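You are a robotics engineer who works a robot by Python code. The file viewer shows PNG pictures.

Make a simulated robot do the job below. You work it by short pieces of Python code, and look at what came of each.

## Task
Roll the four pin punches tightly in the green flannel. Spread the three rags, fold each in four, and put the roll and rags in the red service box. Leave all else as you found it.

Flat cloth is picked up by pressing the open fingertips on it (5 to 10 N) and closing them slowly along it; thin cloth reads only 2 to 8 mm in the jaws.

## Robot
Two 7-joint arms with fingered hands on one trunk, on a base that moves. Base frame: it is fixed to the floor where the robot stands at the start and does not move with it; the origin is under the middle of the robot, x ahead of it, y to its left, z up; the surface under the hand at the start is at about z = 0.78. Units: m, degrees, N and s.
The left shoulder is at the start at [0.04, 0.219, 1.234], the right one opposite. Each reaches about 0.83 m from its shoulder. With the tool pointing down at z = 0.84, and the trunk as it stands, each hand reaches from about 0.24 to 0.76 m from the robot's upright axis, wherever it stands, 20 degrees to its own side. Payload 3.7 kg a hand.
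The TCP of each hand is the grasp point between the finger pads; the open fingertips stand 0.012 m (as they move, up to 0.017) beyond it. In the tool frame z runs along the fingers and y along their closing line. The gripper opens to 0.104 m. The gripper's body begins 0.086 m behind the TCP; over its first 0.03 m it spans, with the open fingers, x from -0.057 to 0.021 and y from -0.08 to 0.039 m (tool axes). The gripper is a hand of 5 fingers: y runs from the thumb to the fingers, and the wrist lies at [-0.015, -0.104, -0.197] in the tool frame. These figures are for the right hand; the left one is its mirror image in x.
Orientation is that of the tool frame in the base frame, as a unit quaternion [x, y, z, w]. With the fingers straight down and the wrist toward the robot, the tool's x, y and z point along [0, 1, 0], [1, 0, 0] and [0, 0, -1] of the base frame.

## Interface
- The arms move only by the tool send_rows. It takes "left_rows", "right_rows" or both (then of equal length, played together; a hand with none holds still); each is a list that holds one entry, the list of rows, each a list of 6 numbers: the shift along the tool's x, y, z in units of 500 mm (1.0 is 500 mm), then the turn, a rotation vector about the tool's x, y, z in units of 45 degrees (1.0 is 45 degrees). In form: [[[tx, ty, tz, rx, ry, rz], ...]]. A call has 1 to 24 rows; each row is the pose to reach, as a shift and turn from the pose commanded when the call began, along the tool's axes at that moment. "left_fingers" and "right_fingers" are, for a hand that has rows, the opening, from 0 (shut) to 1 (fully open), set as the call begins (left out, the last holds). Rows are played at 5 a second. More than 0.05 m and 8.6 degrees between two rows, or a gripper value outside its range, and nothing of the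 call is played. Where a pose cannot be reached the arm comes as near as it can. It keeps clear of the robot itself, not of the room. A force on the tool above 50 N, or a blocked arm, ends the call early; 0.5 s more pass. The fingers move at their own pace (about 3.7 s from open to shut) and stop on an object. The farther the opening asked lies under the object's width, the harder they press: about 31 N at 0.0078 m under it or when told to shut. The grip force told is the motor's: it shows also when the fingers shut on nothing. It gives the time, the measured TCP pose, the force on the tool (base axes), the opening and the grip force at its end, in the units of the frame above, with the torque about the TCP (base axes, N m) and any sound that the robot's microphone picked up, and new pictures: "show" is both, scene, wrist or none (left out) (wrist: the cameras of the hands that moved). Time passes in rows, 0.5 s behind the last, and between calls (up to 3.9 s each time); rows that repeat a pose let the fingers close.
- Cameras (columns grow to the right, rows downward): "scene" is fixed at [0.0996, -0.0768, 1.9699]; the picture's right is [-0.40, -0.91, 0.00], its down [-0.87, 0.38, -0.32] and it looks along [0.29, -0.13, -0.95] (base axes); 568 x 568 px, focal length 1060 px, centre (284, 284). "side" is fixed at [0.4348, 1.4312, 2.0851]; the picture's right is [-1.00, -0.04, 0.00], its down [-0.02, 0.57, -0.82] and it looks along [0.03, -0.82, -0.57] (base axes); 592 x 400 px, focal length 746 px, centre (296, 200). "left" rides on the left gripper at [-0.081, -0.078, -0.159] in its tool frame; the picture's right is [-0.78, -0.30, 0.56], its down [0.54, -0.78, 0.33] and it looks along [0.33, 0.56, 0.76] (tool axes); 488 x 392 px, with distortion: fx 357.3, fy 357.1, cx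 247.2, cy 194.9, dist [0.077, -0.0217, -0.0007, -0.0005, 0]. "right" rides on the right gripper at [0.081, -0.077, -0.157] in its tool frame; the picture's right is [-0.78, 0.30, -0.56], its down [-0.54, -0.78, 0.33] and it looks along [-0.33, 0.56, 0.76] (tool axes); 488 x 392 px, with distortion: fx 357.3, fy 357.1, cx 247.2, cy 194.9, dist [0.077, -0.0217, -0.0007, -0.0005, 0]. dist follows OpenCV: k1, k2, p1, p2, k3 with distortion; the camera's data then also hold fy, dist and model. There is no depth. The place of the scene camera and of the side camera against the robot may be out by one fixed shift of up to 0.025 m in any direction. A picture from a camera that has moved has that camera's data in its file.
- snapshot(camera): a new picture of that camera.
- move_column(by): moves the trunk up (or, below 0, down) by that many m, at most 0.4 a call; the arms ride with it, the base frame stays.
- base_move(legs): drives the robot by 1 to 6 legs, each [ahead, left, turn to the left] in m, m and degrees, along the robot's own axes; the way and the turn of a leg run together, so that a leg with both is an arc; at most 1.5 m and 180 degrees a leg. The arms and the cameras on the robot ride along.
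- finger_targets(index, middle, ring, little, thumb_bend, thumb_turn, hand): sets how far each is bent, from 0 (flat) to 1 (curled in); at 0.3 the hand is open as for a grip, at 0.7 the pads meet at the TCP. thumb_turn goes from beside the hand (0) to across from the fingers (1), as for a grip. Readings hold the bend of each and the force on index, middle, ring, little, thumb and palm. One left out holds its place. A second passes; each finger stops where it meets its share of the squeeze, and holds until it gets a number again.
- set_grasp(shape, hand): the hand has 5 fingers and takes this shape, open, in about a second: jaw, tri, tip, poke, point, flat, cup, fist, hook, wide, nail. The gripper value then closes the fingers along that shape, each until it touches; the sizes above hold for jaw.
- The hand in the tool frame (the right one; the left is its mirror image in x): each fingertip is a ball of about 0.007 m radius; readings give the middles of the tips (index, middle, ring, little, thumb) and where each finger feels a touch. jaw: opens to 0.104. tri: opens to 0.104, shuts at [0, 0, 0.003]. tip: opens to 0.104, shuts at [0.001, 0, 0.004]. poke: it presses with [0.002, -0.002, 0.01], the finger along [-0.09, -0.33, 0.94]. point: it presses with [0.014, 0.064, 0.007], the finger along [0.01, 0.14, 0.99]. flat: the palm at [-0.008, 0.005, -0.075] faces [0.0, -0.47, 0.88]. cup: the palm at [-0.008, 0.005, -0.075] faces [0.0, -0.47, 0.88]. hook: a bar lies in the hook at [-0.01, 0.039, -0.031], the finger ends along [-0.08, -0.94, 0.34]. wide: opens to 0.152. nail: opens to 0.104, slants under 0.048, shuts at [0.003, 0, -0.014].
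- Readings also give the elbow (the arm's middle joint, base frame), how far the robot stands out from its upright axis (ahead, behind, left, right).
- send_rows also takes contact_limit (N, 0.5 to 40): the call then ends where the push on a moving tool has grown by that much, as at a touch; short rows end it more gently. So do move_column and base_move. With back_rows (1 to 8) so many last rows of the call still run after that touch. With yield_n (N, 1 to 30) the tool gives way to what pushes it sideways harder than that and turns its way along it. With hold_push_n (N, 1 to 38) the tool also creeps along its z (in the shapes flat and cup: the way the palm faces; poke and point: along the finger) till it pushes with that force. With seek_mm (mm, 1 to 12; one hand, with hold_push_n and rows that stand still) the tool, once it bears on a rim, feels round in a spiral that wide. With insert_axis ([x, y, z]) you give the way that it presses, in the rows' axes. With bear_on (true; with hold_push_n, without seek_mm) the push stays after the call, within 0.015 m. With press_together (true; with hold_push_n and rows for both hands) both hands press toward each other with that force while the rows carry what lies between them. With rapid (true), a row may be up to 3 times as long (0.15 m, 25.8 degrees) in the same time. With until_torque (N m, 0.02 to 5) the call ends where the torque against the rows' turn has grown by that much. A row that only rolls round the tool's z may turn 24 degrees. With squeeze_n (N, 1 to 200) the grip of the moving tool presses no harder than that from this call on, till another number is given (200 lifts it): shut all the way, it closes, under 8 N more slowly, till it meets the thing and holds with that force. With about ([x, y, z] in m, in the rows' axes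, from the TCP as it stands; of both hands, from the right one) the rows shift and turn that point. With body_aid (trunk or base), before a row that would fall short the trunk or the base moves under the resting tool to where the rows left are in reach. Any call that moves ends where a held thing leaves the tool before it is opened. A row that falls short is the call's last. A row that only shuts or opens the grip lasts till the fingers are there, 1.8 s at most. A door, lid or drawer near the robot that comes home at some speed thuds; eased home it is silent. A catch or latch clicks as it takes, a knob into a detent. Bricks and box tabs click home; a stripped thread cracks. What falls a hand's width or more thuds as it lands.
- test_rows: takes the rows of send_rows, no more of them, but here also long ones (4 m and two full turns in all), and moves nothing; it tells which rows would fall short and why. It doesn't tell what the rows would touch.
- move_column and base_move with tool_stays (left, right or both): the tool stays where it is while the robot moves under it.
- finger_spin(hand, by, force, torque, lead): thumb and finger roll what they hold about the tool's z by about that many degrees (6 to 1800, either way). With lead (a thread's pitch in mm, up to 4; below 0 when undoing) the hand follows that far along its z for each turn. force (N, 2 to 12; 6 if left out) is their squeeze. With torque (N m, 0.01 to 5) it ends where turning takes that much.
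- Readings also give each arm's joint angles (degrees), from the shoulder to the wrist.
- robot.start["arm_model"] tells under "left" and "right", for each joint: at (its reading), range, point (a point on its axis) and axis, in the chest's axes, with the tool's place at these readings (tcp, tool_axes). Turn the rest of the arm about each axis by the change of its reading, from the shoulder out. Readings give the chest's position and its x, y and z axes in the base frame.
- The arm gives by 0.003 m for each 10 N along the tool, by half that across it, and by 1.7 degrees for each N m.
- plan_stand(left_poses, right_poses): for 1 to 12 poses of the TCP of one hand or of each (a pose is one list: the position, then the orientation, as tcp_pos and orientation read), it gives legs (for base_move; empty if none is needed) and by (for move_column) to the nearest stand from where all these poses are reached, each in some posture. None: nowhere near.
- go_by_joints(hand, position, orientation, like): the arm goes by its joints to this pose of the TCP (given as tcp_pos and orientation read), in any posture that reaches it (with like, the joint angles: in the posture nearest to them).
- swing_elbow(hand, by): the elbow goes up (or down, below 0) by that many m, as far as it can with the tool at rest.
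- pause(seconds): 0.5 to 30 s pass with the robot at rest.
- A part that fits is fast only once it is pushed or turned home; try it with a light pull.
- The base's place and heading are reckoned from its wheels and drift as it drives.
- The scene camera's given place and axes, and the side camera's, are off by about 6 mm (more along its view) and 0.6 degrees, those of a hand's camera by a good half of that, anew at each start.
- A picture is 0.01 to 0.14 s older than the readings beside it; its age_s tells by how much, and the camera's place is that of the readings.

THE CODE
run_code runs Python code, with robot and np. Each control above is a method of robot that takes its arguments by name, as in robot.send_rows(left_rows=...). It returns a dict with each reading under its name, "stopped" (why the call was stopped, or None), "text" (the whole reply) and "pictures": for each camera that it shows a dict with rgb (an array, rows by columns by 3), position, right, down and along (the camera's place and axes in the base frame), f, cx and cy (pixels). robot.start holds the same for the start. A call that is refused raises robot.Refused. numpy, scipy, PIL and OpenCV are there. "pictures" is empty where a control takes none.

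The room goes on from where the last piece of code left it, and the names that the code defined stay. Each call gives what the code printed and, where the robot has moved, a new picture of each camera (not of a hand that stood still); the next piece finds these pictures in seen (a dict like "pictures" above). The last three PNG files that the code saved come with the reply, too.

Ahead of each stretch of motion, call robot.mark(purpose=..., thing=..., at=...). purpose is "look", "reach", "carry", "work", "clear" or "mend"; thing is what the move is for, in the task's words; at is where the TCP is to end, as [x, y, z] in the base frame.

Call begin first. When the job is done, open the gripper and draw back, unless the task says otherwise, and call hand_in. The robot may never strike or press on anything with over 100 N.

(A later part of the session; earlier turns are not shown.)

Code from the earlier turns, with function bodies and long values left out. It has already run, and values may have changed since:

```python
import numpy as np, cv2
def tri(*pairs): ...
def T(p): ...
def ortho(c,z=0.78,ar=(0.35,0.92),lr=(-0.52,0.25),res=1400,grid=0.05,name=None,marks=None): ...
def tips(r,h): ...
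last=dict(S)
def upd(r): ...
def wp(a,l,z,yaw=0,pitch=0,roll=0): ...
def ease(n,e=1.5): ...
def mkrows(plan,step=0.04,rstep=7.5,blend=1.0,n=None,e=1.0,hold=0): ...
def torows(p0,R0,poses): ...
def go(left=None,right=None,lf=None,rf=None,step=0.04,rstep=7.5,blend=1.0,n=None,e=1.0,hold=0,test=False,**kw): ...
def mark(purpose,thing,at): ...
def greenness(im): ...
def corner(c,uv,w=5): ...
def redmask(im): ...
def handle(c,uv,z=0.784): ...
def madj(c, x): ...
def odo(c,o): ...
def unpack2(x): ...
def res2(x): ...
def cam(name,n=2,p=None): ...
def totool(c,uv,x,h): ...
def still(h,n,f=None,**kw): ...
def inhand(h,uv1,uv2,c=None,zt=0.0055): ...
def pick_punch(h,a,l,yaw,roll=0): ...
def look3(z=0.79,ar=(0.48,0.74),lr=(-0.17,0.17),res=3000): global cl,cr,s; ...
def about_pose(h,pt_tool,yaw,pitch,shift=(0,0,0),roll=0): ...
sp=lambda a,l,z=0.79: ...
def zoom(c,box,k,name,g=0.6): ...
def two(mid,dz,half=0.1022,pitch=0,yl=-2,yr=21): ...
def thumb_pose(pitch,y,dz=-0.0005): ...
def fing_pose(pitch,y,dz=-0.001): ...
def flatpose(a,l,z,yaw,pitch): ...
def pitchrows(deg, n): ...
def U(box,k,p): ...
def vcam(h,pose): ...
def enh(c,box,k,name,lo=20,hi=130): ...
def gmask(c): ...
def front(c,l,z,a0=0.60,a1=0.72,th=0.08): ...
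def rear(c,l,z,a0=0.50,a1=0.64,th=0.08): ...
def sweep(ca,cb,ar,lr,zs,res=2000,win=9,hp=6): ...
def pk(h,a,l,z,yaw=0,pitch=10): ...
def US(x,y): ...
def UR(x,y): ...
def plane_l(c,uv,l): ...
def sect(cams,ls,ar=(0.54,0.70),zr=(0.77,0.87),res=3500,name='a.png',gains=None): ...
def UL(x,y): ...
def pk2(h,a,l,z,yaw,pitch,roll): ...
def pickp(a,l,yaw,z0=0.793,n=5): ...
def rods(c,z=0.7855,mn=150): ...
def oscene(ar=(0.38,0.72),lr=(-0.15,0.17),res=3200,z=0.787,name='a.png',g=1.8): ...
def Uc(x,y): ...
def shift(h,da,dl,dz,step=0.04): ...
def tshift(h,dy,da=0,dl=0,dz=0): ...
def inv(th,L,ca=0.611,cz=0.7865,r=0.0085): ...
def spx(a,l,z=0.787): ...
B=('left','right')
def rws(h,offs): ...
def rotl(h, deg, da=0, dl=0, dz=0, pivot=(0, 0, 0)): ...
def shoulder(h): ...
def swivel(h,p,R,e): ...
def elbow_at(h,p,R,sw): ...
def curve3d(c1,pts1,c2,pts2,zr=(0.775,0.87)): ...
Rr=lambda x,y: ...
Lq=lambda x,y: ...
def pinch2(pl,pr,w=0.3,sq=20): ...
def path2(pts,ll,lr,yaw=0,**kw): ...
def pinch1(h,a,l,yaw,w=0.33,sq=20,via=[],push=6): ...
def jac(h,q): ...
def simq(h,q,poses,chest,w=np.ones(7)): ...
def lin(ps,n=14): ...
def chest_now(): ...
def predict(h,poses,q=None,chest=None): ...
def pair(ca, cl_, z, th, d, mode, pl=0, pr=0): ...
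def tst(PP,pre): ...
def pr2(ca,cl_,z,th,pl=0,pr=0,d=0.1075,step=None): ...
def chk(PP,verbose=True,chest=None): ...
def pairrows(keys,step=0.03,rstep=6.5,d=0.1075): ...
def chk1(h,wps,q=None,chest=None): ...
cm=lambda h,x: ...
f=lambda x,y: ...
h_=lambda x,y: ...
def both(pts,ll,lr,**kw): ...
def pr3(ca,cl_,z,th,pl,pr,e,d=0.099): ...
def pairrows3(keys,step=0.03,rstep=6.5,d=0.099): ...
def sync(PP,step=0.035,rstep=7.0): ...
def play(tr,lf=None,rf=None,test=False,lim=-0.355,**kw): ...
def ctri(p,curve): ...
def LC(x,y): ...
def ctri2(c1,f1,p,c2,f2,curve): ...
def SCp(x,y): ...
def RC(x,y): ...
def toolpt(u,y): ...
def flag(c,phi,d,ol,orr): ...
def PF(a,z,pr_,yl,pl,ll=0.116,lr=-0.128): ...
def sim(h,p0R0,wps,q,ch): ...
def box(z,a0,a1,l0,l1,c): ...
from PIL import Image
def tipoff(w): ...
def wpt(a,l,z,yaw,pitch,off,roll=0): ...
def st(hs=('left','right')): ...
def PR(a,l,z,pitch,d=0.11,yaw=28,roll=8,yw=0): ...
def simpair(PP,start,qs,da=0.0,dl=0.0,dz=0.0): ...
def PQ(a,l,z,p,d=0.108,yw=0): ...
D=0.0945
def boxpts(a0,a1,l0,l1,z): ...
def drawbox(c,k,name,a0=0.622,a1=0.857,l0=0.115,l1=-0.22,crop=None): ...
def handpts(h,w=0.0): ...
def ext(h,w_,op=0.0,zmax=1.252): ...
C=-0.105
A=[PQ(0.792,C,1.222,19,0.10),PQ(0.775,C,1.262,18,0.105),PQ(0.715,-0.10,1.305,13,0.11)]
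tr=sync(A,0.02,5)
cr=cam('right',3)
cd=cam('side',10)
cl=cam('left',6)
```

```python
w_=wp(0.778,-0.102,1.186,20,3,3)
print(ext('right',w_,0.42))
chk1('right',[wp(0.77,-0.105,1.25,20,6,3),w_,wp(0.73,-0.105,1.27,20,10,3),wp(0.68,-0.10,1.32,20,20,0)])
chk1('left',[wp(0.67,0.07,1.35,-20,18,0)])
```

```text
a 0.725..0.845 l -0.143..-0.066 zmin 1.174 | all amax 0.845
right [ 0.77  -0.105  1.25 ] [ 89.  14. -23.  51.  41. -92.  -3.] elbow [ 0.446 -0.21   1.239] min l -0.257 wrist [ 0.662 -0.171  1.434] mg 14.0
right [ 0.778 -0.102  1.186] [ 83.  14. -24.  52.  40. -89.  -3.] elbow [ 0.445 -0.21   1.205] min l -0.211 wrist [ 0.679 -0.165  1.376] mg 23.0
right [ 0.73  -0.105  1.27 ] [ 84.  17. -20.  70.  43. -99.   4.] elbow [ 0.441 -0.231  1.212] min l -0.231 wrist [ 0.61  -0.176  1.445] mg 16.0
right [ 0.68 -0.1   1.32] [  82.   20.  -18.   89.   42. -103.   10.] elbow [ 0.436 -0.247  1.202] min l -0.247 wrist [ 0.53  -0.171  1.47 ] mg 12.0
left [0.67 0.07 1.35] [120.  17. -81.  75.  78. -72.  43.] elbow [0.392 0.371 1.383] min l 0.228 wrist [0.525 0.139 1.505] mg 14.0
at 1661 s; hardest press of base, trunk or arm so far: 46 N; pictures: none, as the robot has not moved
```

```python
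mark('mend','blue rag: lift it out to refold it',[0.773,-0.102,1.187])
go(left=[wp(0.67,0.07,1.35,-20,18,0)],right=[wp(0.745,-0.12,1.28,22,8,3),wp(0.768,-0.104,1.245,20,5,3)],rf=0.42,step=0.025);st()
go(right=[wp(0.773,-0.102,1.186,20,3,3)],step=0.008,contact_limit=3);st('right')
still('right',4,None,hold_push_n=4);st('right')
still('right',11,0.0,hold_push_n=4,squeeze_n=22);st('right')
cr=cam('right',2);cd=cam('side',3)
Image.fromarray(cr['rgb']).resize((976,784),Image.LANCZOS).save('b.png')
```

```text
left tcp [0.6695 0.0717 1.3495] ypr [-20.   17.8  -0.2] F [0.1 0.4 0.5] w 0.0239 gf 0.0 ff [0.1, 0.0, 0.0, 0.1, 0.0, 0.1] elbow [0.388 0.374 1.384] q [120.2, 18.1, -81.2, 75.9, 78.5, -71.7, 42.7]
right tcp [ 0.7675 -0.1036  1.2451] ypr [20.1  4.5  3.1] F [-0.1  0.4  0.9] w 0.0434 gf 0.1 ff [0.0, 0.0, 0.1, 0.0, 0.0, 0.0] elbow [ 0.444 -0.21   1.239] q [88.9, 13.5, -23.3, 51.9, 41.0, -93.8, -2.4]
   t 1662.9 stopped None
right tcp [ 0.7732 -0.1019  1.1865] ypr [19.6  3.4  3.1] F [-0.1  0.7  2.7] w 0.0437 gf 0.0 ff [0.0, 0.0, 0.1, 0.0, 0.1, 0.0] elbow [ 0.442 -0.214  1.198] q [81.3, 14.3, -23.5, 56.3, 40.1, -91.0, -1.4]
   t 1665.7 stopped None
right tcp [ 0.7733 -0.1015  1.1867] ypr [19.6  3.2  3.1] F [-0.5  0.7  4.6] w 0.0421 gf 0.0 ff [0.0, 0.1, 0.0, 0.0, 0.0, 0.1] elbow [ 0.442 -0.213  1.199] q [81.5, 14.2, -23.6, 55.8, 40.1, -90.9, -1.6]
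   t 1667.0 stopped None
right tcp [ 0.7737 -0.102   1.1863] ypr [19.6  3.4  3.1] F [0.  0.5 3.6] w 0.0 gf 22.1 ff [0.0, 0.0, 0.1, 0.1, 0.0, 0.0] elbow [ 0.443 -0.214  1.198] q [81.3, 14.3, -23.5, 56.0, 40.1, -90.8, -1.6]
   t 1671.5 stopped None
at 1672 s; hardest press of base, trunk or arm so far: 46 N; pictures: scene, right, left, side, b.png
```

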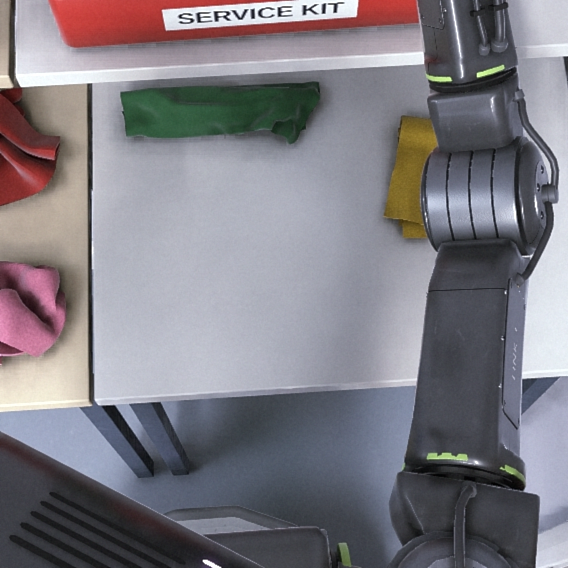

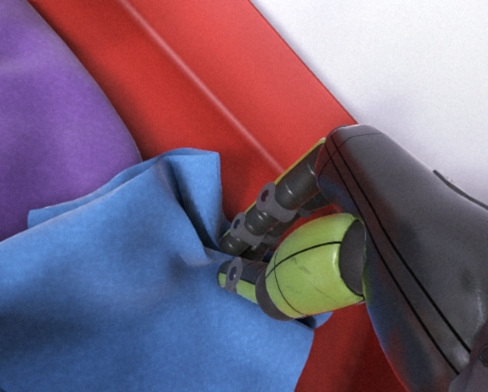

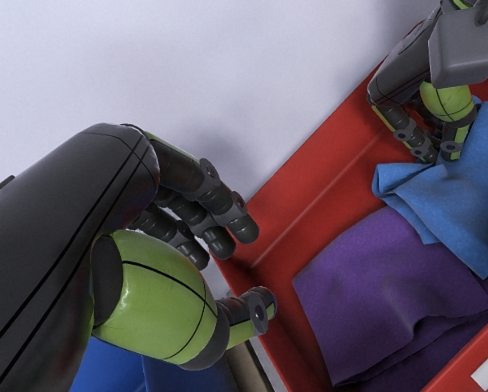

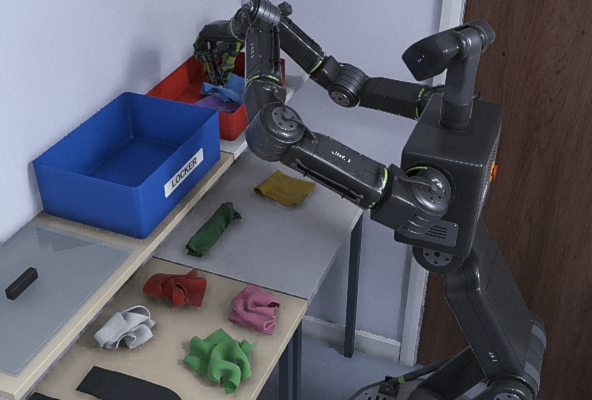

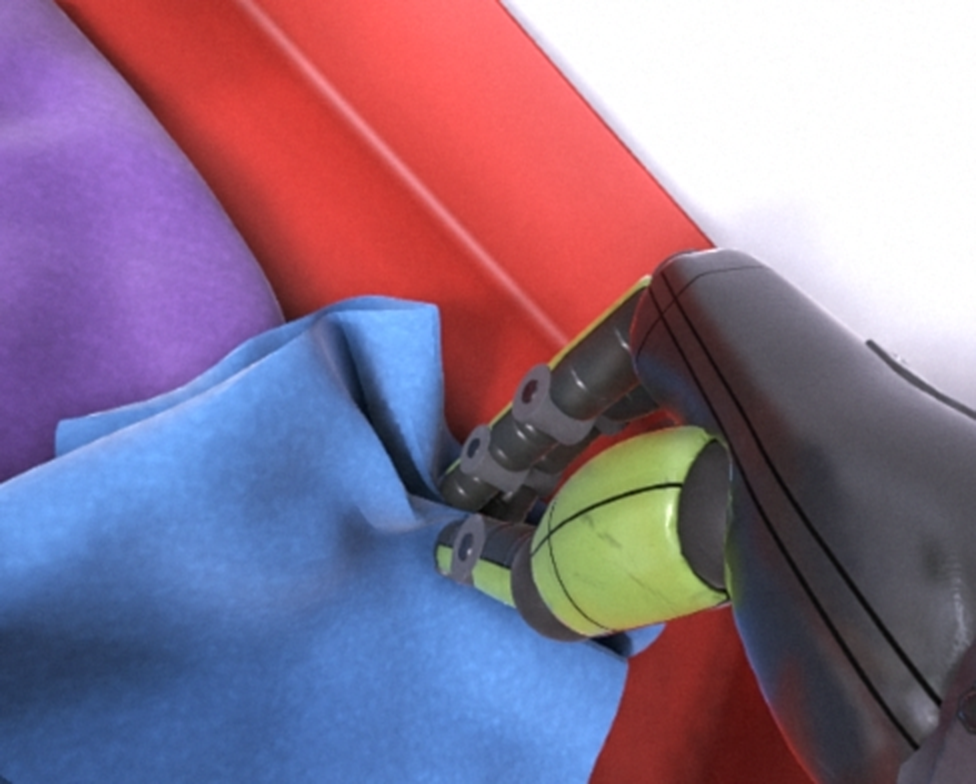

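```python
go(right=[wp(0.765,-0.106,1.24,20,6,3),wp(0.725,-0.108,1.30,18,14,2),wp(0.67,-0.105,1.345,14,26,0)],step=0.022);st('right')
cl=cam('left',2);cd=cam('side',2);cr=cam('right',1)
Image.fromarray(np.hstack([np.clip(cl['rgb']*1.4,0,255).astype(np.uint8),cr['rgb']])).resize((1464,588),Image.LANCZOS).save('b.png')
enh(cd,(140,0,340,160),5,'a.png',10,170)
```

```text
right tcp [ 0.6694 -0.105   1.3434] ypr [14.1 25.6 -0.2] F [0.1 0.4 0.4] w 0.0 gf 21.8 ff [0.1, 0.0, 0.1, 0.0, 0.0, 0.0] elbow [ 0.433 -0.248  1.204] q [82.0, 20.5, -17.6, 95.4, 37.1, -103.7, 16.0]
   t 1674.0 stopped None
at 1675 s; hardest press of base, trunk or arm so far: 46 N; pictures: scene, right, side, b.png, a.png
```

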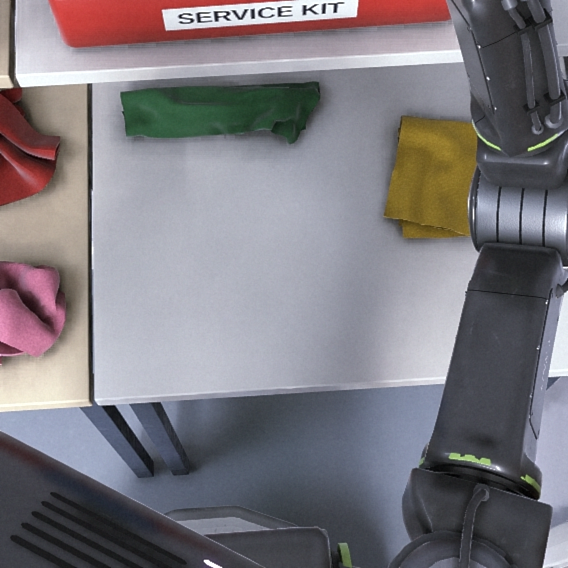

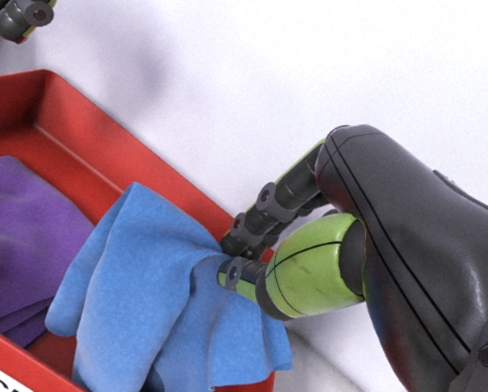

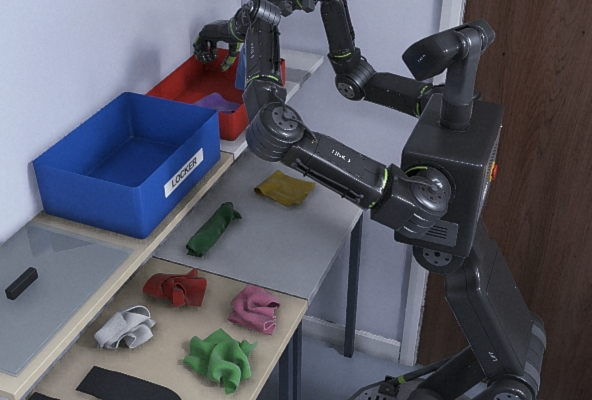

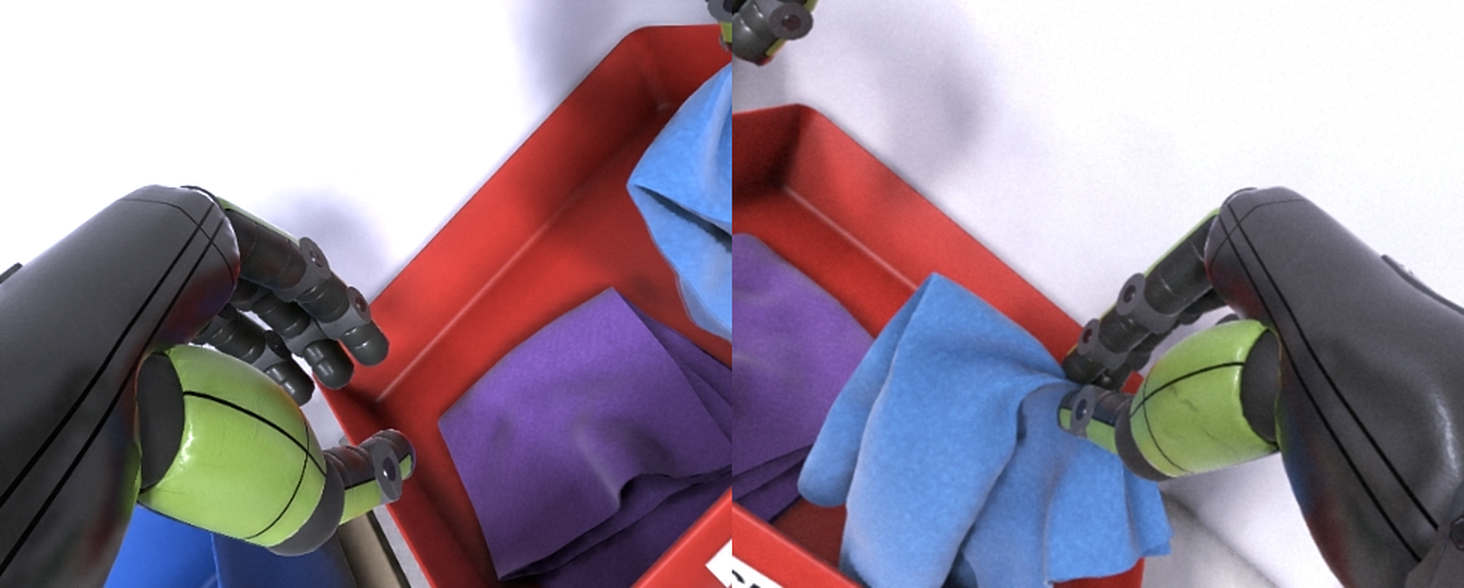

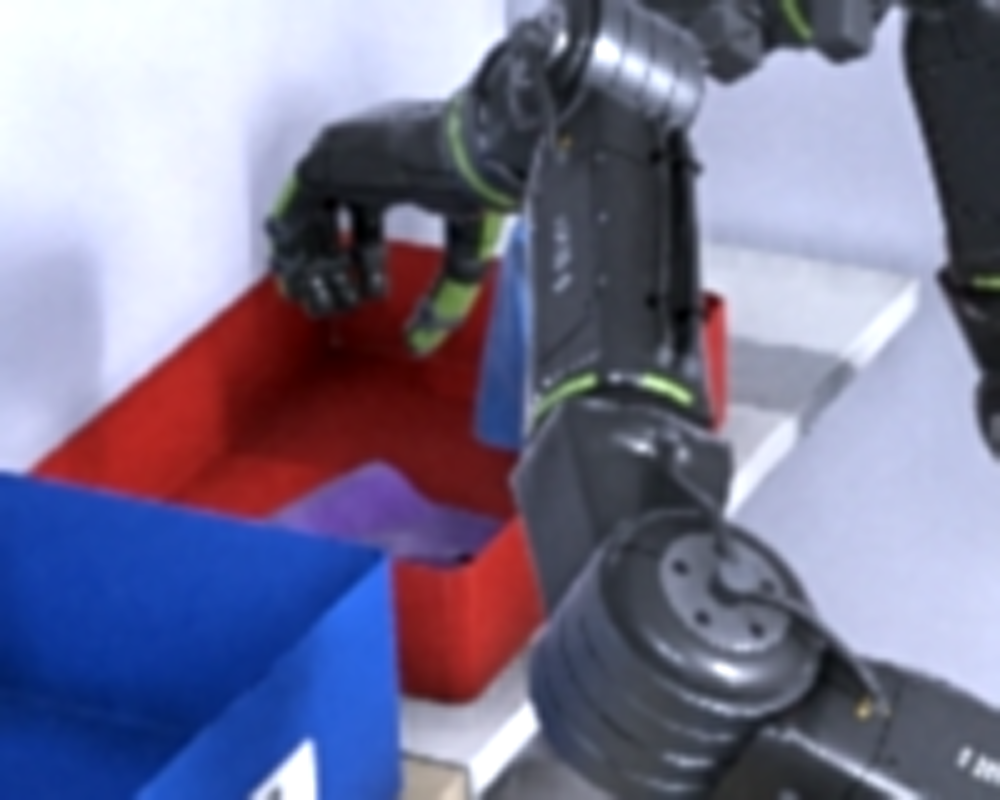

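```python
st()
upd(robot.base_move(legs=[[-0.07,0,0]]));st()
PRr=[wp(0.545,-0.095,1.325,8,40,0),wp(0.52,-0.075,1.23,4,39,0),wp(0.485,-0.045,1.08,2,25)]
PR2=[wp(0.41,-0.015,0.96,0,12),wp(0.425,-0.005,0.905,0,11),wp(0.475,0.0,0.847,0,9),wp(0.528,0.0,0.803,0,6)]
PLl=[wp(0.54,0.13,1.33,-12,36),wp(0.515,0.19,1.22,-6,36),wp(0.50,0.24,1.07,-3,24)]
PL2=[wp(0.50,0.26,0.94,-5,12)]
chk1('right',PRr+PR2);chk1('left',PLl+PL2)
```

```text
left tcp [0.6698 0.0716 1.3497] ypr [-20.1  18.2  -0.2] F [0.2 0.1 0.6] w 0.0239 gf 0.0 ff [0.0, 0.0, 0.0, 0.1, 0.0, 0.0] elbow [0.388 0.374 1.384] q [120.1, 18.2, -81.3, 76.1, 78.1, -71.4, 42.8]
right tcp [ 0.6694 -0.105   1.3434] ypr [14.1 25.6 -0.2] F [0.1 0.4 0.4] w 0.0 gf 21.8 ff [0.1, 0.0, 0.1, 0.0, 0.0, 0.0] elbow [ 0.433 -0.248  1.204] q [82.0, 20.5, -17.6, 95.4, 37.1, -103.7, 16.0]
   t 1674.0 stopped None
left tcp [0.5958 0.0715 1.352 ] ypr [-20.   18.3  -0.1] F [-0.2  0.2  0.6] w 0.0239 gf 0.0 ff [0.1, 0.0, 0.0, 0.0, 0.0, 0.0] elbow [0.318 0.374 1.384] q [120.2, 18.2, -81.3, 76.1, 78.0, -71.4, 42.8]
right tcp [ 0.596  -0.1051  1.3454] ypr [14.3 25.9 -0.2] F [-0.   0.9  0. ] w 0.0 gf 22.0 ff [0.0, 0.0, 0.0, 0.1, 0.0, 0.0] elbow [ 0.364 -0.249  1.204] q [82.0, 20.5, -17.5, 95.4, 37.2, -103.6, 16.0]
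   t 1677.0 stopped None
right [ 0.545 -0.095  1.325] [  70.   23.  -17.  121.   27. -102.   27.] elbow [ 0.344 -0.264  1.143] min l -0.264 wrist [ 0.342 -0.139  1.409] mg 12.0
right [ 0.52  -0.075  1.23 ] [  55.   24.  -24.  134.   14. -102.   35.] elbow [ 0.312 -0.267  1.073] min l -0.267 wrist [ 0.316 -0.104  1.318] mg 10.0
right [ 0.485 -0.045  1.08 ] [  37.   24.  -35.  137.    4. -103.   42.] elbow [ 0.254 -0.262  1.003] min l -0.267 wrist [ 0.308 -0.066  1.215] mg 6.0
right [ 0.41  -0.015  0.96 ] [  22.   22.  -47.  138.   -6. -105.   50.] elbow [ 0.189 -0.252  0.956] min l -0.262 wrist [ 0.267 -0.03   1.131] mg 5.0
right [ 0.425 -0.005  0.905] [ 19.  23. -50. 129.  -9. -94.  53.] elbow [ 0.17  -0.257  0.95 ] min l -0.257 wrist [ 0.285 -0.02   1.079] mg 6.0
right [ 0.475 -0.     0.847] [ 20.  22. -49. 113.  -7. -81.  54.] elbow [ 0.18  -0.248  0.951] min l -0.257 wrist [ 0.341 -0.015  1.025] mg 15.0
right [ 0.528 -0.     0.803] [ 25.  18. -48.  96.  -2. -71.  52.] elbow [ 0.206 -0.23   0.957] min l -0.248 wrist [ 0.403 -0.015  0.988] mg 31.0
left [0.54 0.13 1.33] [121.  36. -85. 113.  54. -72.  73.] elbow [0.28  0.465 1.365] min l 0.372 wrist [0.347 0.186 1.428] mg 31.0
left [0.515 0.19  1.22 ] [111.  47. -93. 132.  37. -78.  86.] elbow [0.263 0.514 1.31 ] min l 0.465 wrist [0.317 0.226 1.318] mg 12.0
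left [0.5  0.24 1.07] [  98.   55. -103.  134.   26.  -73.   90.] elbow [0.244 0.543 1.248] min l 0.514 wrist [0.325 0.264 1.208] mg 9.0
left [0.5  0.26 0.94] [  86.   54. -110.  123.   22.  -60.   88.] elbow [0.247 0.541 1.207] min l 0.541 wrist [0.359 0.287 1.111] mg 10.0
at 1677 s; hardest press of base, trunk or arm so far: 46 N; pictures: scene, right, left, side
```

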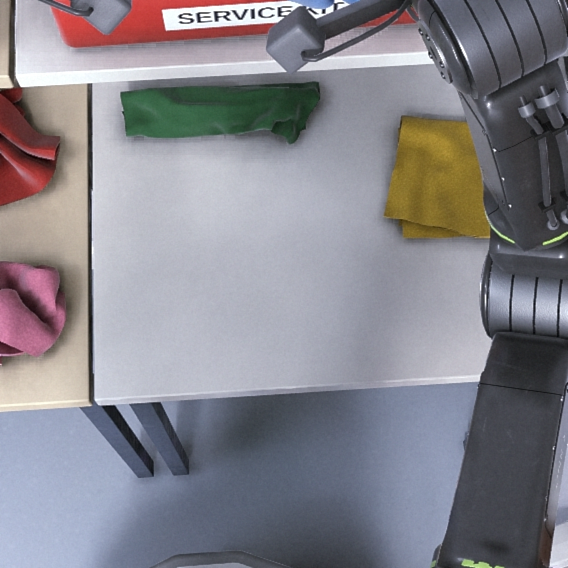

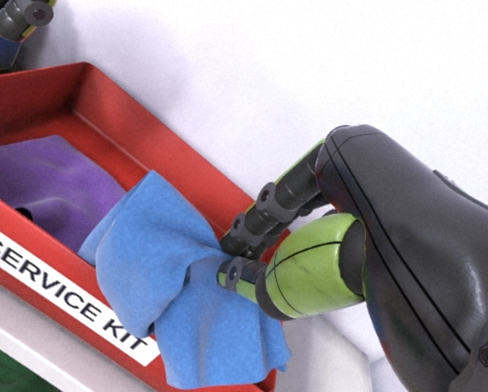

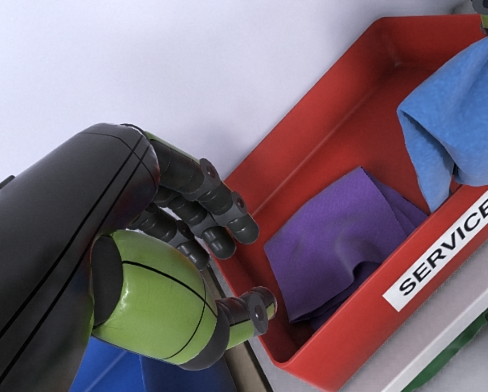

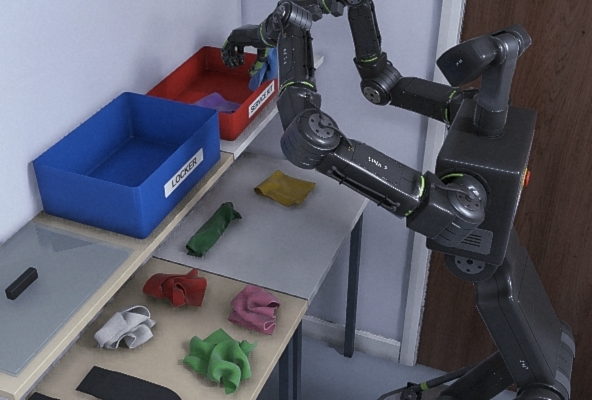

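```python
mark('mend','blue rag: lay it on the bench to refold it',[0.528,0.0,0.803])
tr=sync(list(zip(PLl,PRr)),0.035,7);play(tr);st()
tr=sync([(PL2[0],PR2[0])],0.032,7);play(tr)
go(right=PR2[1:],step=0.026);st()
go(right=[wp(0.538,0.0,0.802,0,6)],rf=0.4,n=6)
go(right=[wp(0.549,-0.005,0.845,0,6),wp(0.53,-0.10,0.875,0,4)],step=0.03);st('right')
upd(robot.swing_elbow(hand='right',by=-0.055));st('right')
go(right=[wp(0.53,-0.20,0.88,0,4)],step=0.035);st('right')
cs=cam('scene',4)
oscene((0.36,0.60),(-0.12,0.12),4000,0.787,'a.png',1.6)
```

```text
left tcp [0.5044 0.2385 1.0692] ypr [-2.8 24.4 -0.2] F [-0.1  0.2  0.5] w 0.0239 gf 0.0 ff [0.0, 0.1, 0.0, 0.0, 0.0, 0.0] elbow [0.246 0.542 1.247] q [96.9, 55.3, -102.6, 134.6, 25.6, -73.2, 89.9]
right tcp [ 0.488  -0.0458  1.0785] ypr [ 1.7 24.9  0.2] F [-0.1  0.5  0.4] w 0.0 gf 22.3 ff [0.1, 0.0, 0.1, 0.0, 0.1, 0.0] elbow [ 0.256 -0.262  1.001] q [36.8, 23.4, -35.3, 137.6, 3.4, -103.4, 42.0]
   t 1681.3 stopped None
left tcp [0.4989 0.2615 0.9399] ypr [-5.4 11.7  0.3] F [0.2 0.1 0.5] w 0.0239 gf 0.1 ff [0.0, 0.1, 0.1, 0.0, 0.1, 0.0] elbow [0.245 0.543 1.206] q [86.1, 55.5, -109.8, 124.3, 22.4, -60.2, 87.4]
right tcp [0.5296 0.0003 0.8042] ypr [ 0.2  6.4 -0. ] F [-0.2  0.8  1.2] w 0.0 gf 22.2 ff [0.0, 0.1, 0.0, 0.0, 0.0, 0.1] elbow [ 0.208 -0.233  0.956] q [25.4, 18.6, -48.8, 97.2, -2.4, -72.0, 52.6]
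   t 1685.6 stopped None
right tcp [ 0.5305 -0.0999  0.8742] ypr [0.2 4.1 0.2] F [-0.   0.6  0.6] w 0.0419 gf 0.2 ff [0.1, 0.0, 0.0, 0.0, 0.0, 0.0] elbow [ 0.202 -0.31   0.991] q [26.7, 33.2, -38.3, 109.7, 15.2, -77.5, 44.5]
   t 1688.6 stopped None
right tcp [ 0.5302 -0.1001  0.874 ] ypr [0.2 4.  0.3] F [-0.2  0.5  0.9] w 0.0419 gf 0.1 ff [0.0, 0.1, 0.1, 0.0, 0.0, 0.1] elbow [ 0.171 -0.232  0.939] q [16.8, 16.6, -19.0, 109.7, 6.3, -81.5, 24.1]
   t 1689.8 stopped None
right tcp [ 0.5295 -0.199   0.8798] ypr [-0.2  3.9 -0. ] F [-0.   0.4  0.6] w 0.0419 gf 0.0 ff [0.0, 0.1, 0.0, 0.0, 0.1, 0.0] elbow [ 0.151 -0.29   0.955] q [13.4, 27.2, -8.1, 109.5, 19.4, -77.3, 17.2]
   t 1691.5 stopped None
at 1692 s; hardest press of base, trunk or arm so far: 46 N; pictures: scene, right, left, side, a.png
```

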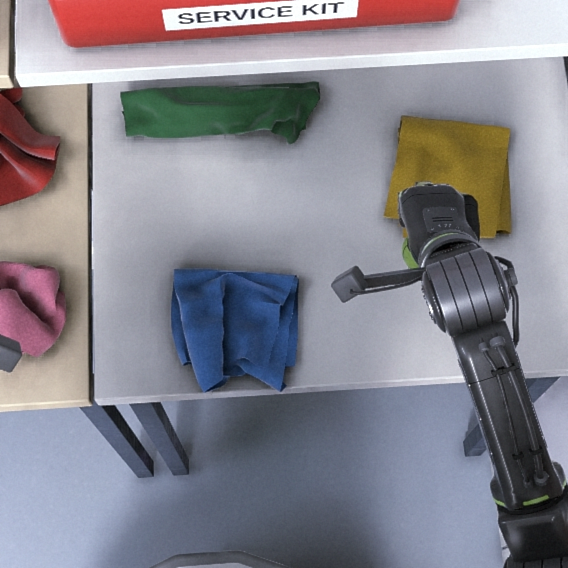

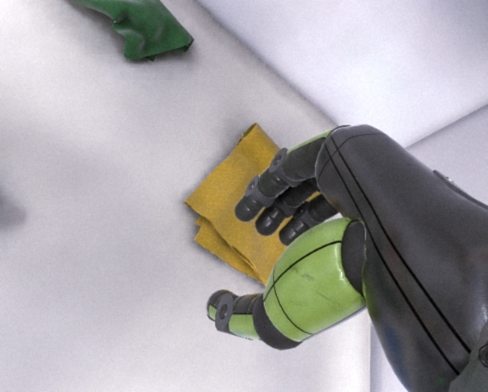

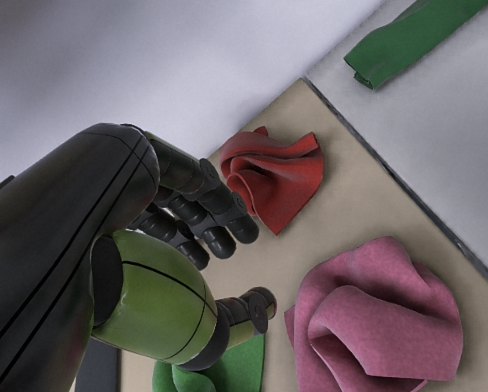

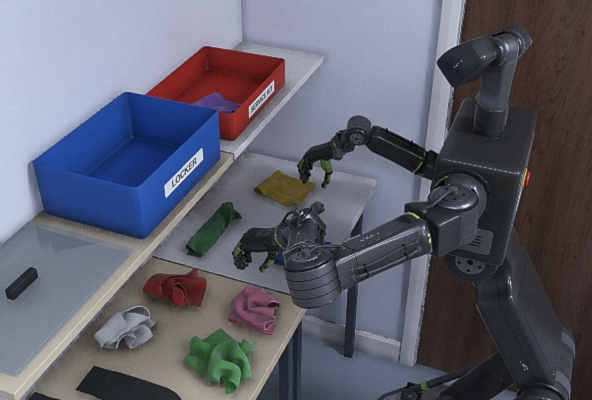

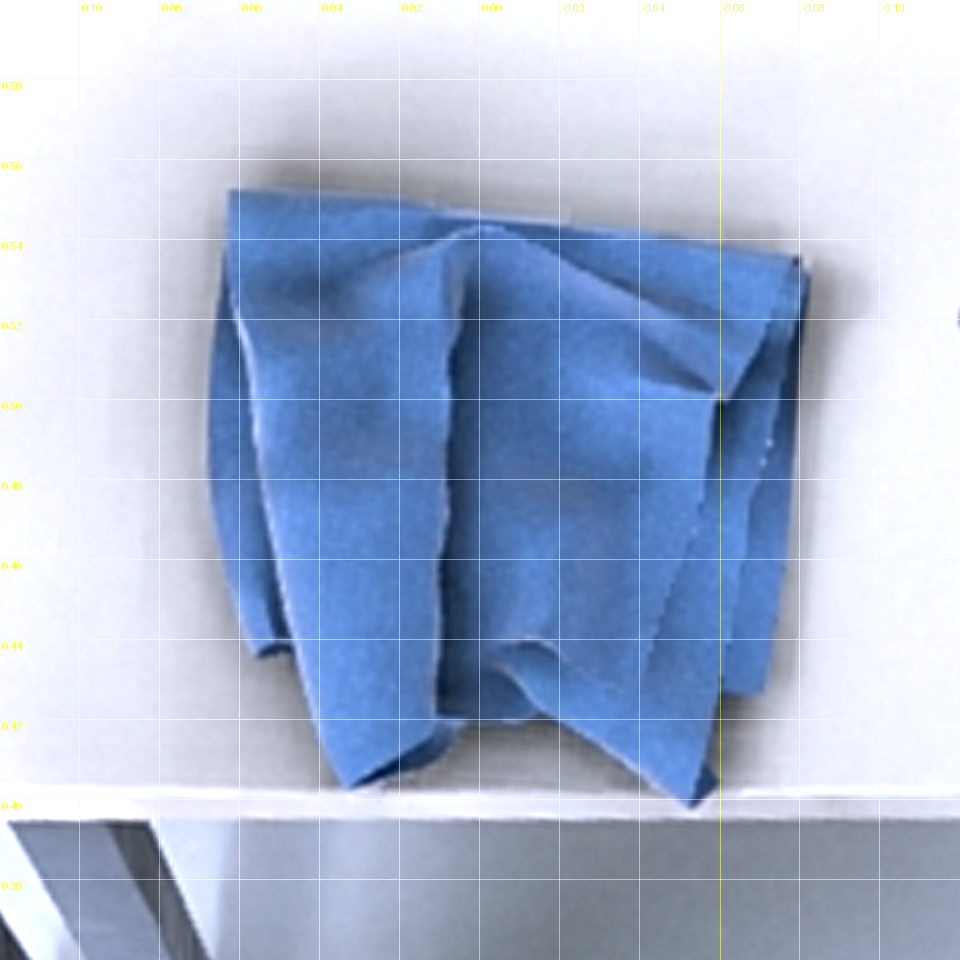

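```python
mark('mend','blue rag: open the second fold',[0.424,0.026,0.797])
upd(robot.swing_elbow(hand='left',by=-0.13))
L0=[wp(0.46,0.13,0.885,-48,6),wp(0.424,0.028,0.835,-84,0),wp(0.424,0.026,0.808,-85,0)+(0.015,)]
go(left=L0,lf=0.46,step=0.04,test='q')
go(left=L0,lf=0.46,step=0.04);st('left')
cl=cam('left',3)
tp=T(tips(last,'left').T).T;print(tp.round(3))
ortho(cl,0.785,(0.37,0.53),(-0.10,0.10),4400,0.02,'a.png',marks=list(tp));
im=np.array(Image.open('a.png')).astype(np.float32)*1.7;Image.fromarray(np.clip(im,0,255).astype(np.uint8)).save('a.png')
```

```text
left n 14 elbow l min 0.391 max 0.529 zmin 1.053 zmax 1.073 amax 0.304 wrist l min 0.131 q end [ 55.  21. -84.  89.  72. -48. -24.] margin [107.  44.  63.  21.  92.  46. 116.]
left tcp [0.4243 0.0263 0.8085] ypr [-84.8  -0.    0. ] F [-0.1 -0.   0.9] w 0.0468 gf 0.1 ff [0.0, 0.0, 0.1, 0.0, 0.1, 0.1] elbow [0.299 0.393 1.051] q [54.0, 21.9, -82.8, 90.2, 70.6, -48.5, -23.6]
   t 1697.0 stopped None
[[ 0.421 -0.005  0.805]
 [ 0.438 -0.003  0.804]
 [ 0.454 -0.002  0.808]
 [ 0.47  -0.002  0.82 ]
 [ 0.422  0.057  0.806]]
at 1697 s; hardest press of base, trunk or arm so far: 46 N; pictures: scene, left, side, a.png
```

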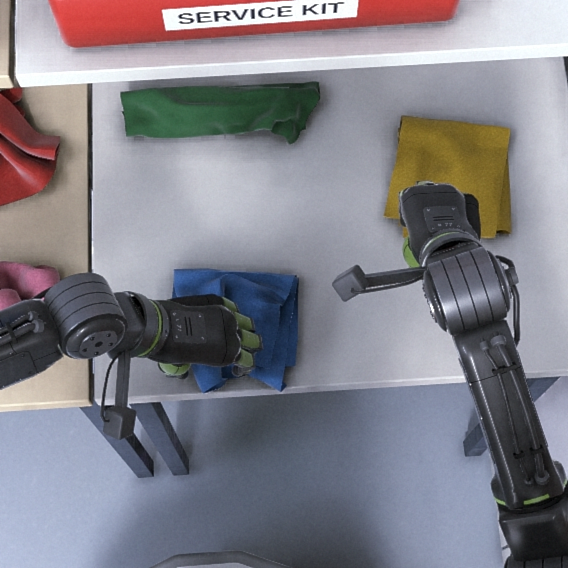

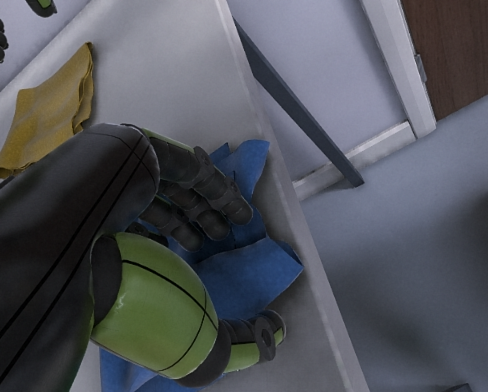

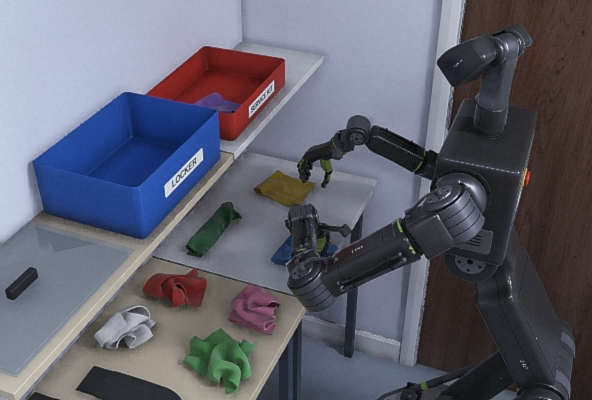

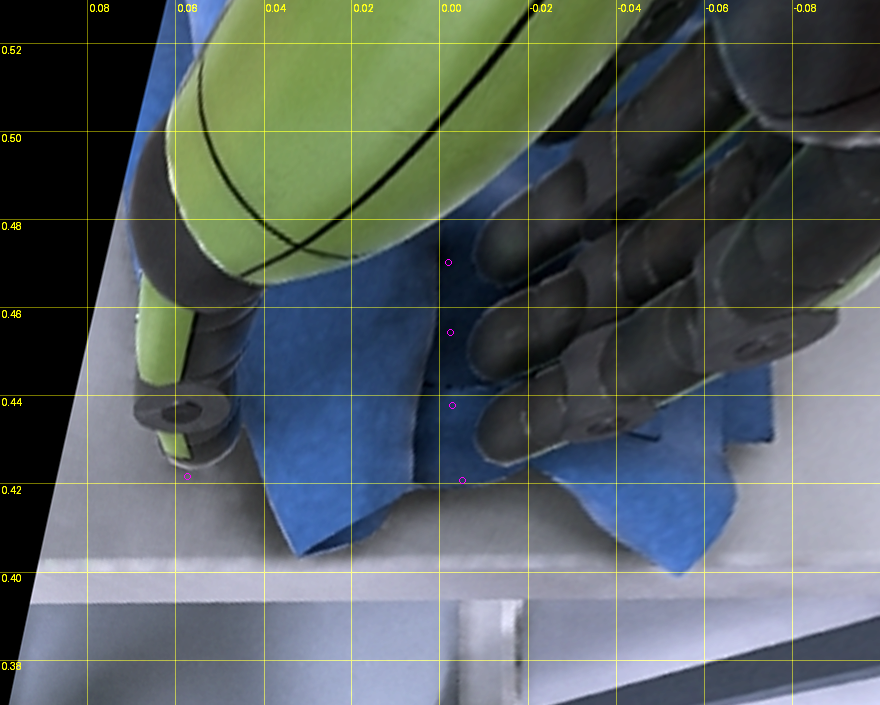

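```python
go(left=[wp(0.427,0.026,0.794,-85,0)],step=0.004,contact_limit=2);st('left')
still('left',10,0.0,squeeze_n=21);st('left')
go(left=[wp(0.435,0.035,0.84,-85,0),wp(0.48,0.05,0.888,-84,0)],step=0.02);st('left')
cs=cam('scene',3);cl=cam('left',2)
Image.fromarray(np.clip(cl['rgb']*1.4,0,255).astype(np.uint8)).resize((976,784),Image.LANCZOS).save('b.png')
oscene((0.36,0.64),(-0.14,0.16),3200,0.787,'a.png',1.6)
```

```text
left tcp [0.4269 0.0251 0.7961] ypr [-85.2   0.1   0. ] F [-0.5 -0.4  2.2] w 0.0471 gf 0.1 ff [0.0, 0.0, 0.0, 0.1, 0.0, 0.0] elbow [0.298 0.387 1.047] q [53.1, 20.9, -83.0, 87.5, 71.5, -47.5, -26.4]
   t 1698.8 stopped stopped in row 5 (left hand): the force on the tool changed by as much as was asked; the commanded pose now lies on the row's line, as far along as the tool got
left tcp [0.4263 0.0256 0.7972] ypr [-85.2  -0.    0. ] F [-0.2 -0.4  3.5] w 0.0 gf 20.8 ff [0.0, 0.0, 0.1, 0.0, 0.0, 0.0] elbow [0.298 0.388 1.047] q [53.2, 21.1, -83.0, 87.8, 71.3, -47.6, -26.1]
   t 1703.3 stopped None
left tcp [0.4803 0.0503 0.8869] ypr [-84.2  -0.1   0.1] F [-0.  -0.2  0.6] w 0.0 gf 21.2 ff [0.1, 0.0, 0.1, 0.0, 0.0, 0.0] elbow [0.32  0.401 1.091] q [62.1, 23.3, -76.3, 87.7, 81.3, -57.2, -29.0]
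   t 1705.1 stopped None
at 1705 s; hardest press of base, trunk or arm so far: 46 N; pictures: scene, left, side, b.png, a.png
```

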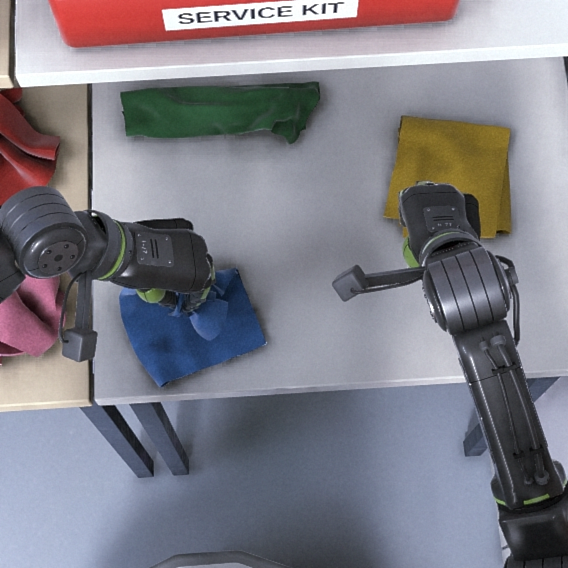

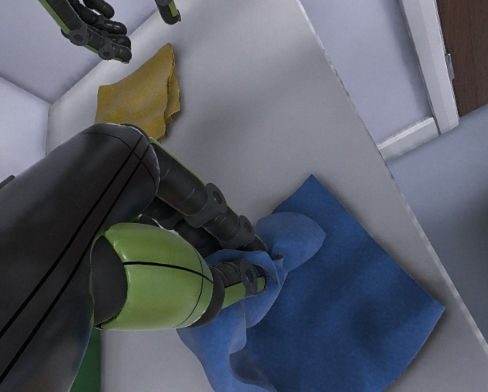

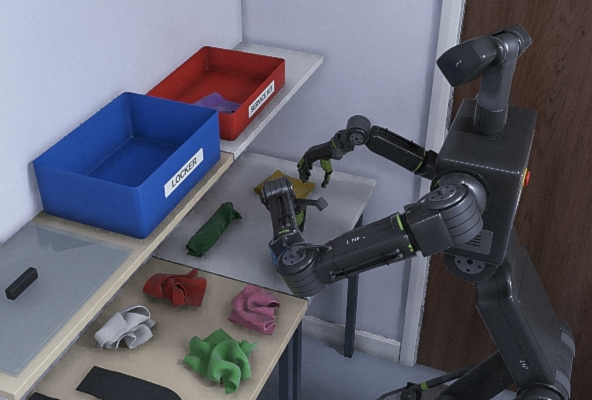

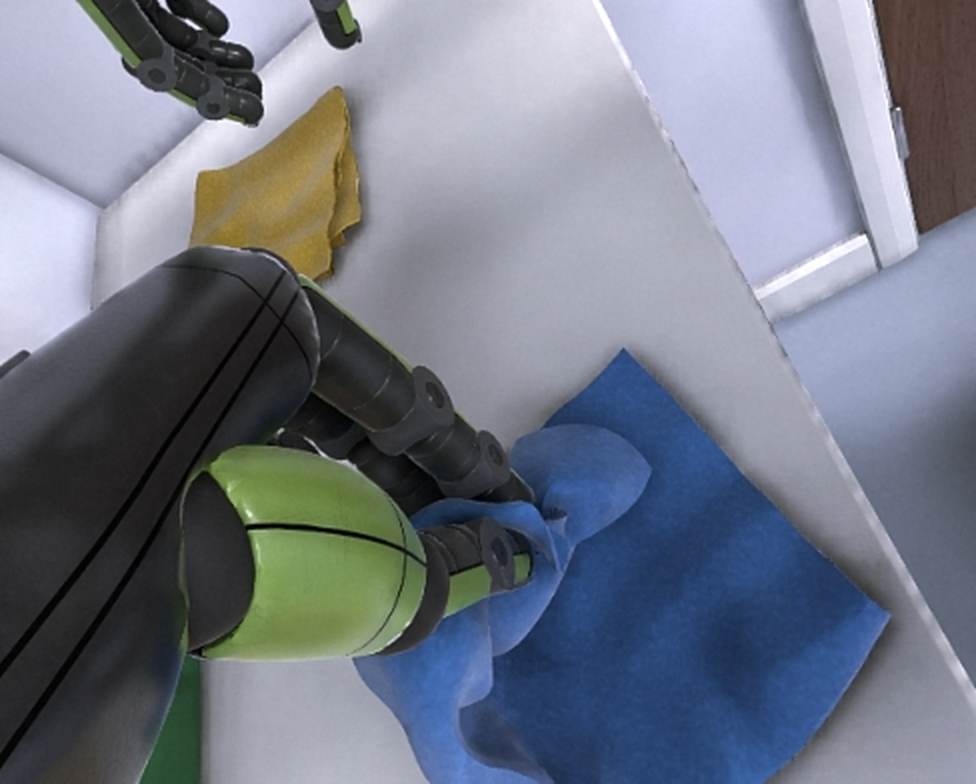

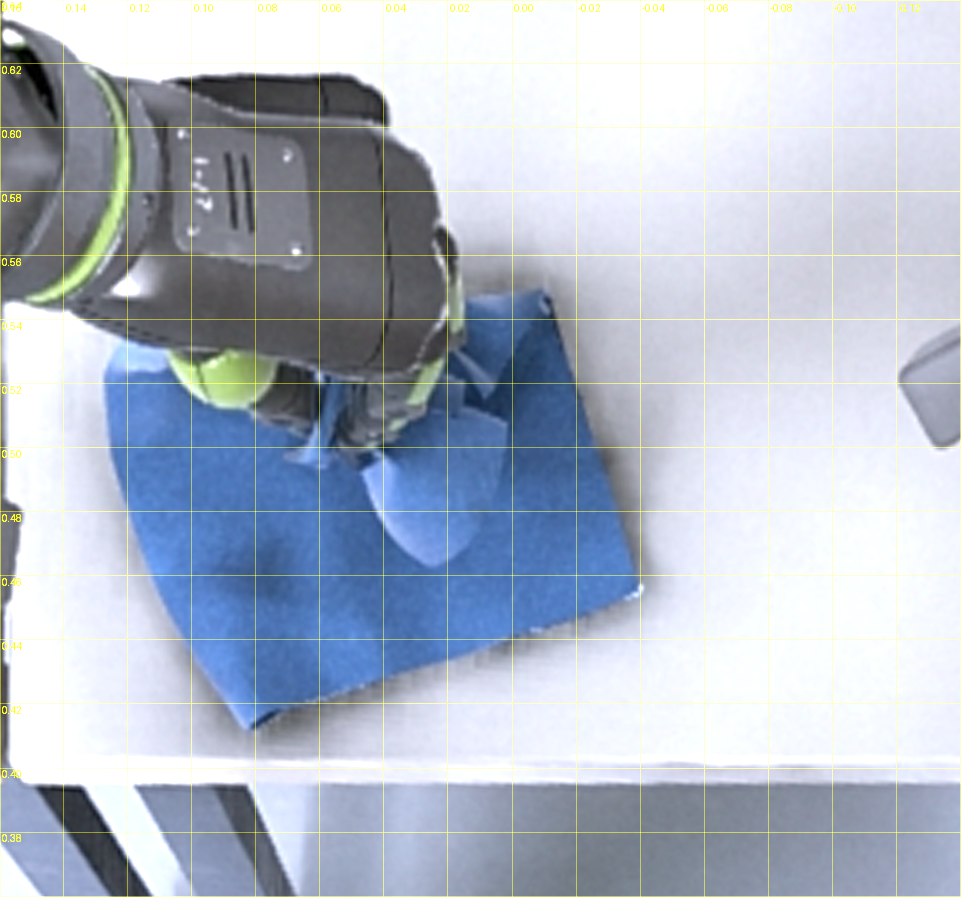

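```python
P=[wp(0.55,0.07,0.905,-78,0),wp(0.61,0.08,0.865,-68,1),wp(0.632,0.08,0.814,-64,2)]
go(left=P,step=0.02,test='q')
go(left=P,step=0.02);st('left')
go(left=[wp(0.64,0.08,0.82,-64,2)],lf=0.35,n=5)
go(left=[wp(0.655,0.082,0.848,-58,2),wp(0.625,0.12,0.878,-42,4),wp(0.57,0.19,0.885,-25,4)],step=0.03);st('left')
cs=cam('scene',4);cl=cam('left',2)
Image.fromarray(np.clip(cl['rgb']*1.4,0,255).astype(np.uint8)).resize((976,784),Image.LANCZOS).save('b.png')
oscene((0.38,0.74),(-0.12,0.18),2800,0.784,'a.png',1.6)
```

```text
left n 12 elbow l min 0.305 max 0.398 zmin 1.082 zmax 1.104 amax 0.340 wrist l min 0.158 q end [ 62.   5. -69.  36.  89. -48. -50.] margin [105.  28.  71.  34.  75.  56. 122.]
left tcp [0.6319 0.08   0.8135] ypr [-63.7   2.3  -0.5] F [0.1 0.  2. ] w 0.0 gf 21.3 ff [0.1, 0.0, 0.1, 0.0, 0.1, 0.0] elbow [0.337 0.31  1.08 ] q [61.1, 6.2, -68.5, 38.0, 88.1, -48.0, -49.2]
   t 1708.0 stopped None
left tcp [0.5693 0.1902 0.8849] ypr [-24.8   4.1   0. ] F [-0.3 -0.3  0.6] w 0.0364 gf 0.0 ff [0.0, 0.1, 0.1, 0.1, 0.1, 0.0] elbow [0.277 0.478 1.101] q [59.7, 39.1, -75.9, 95.9, 42.4, -51.7, 37.8]
   t 1711.5 stopped None
at 1711 s; hardest press of base, trunk or arm so far: 46 N; pictures: scene, left, side, b.png, a.png
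```

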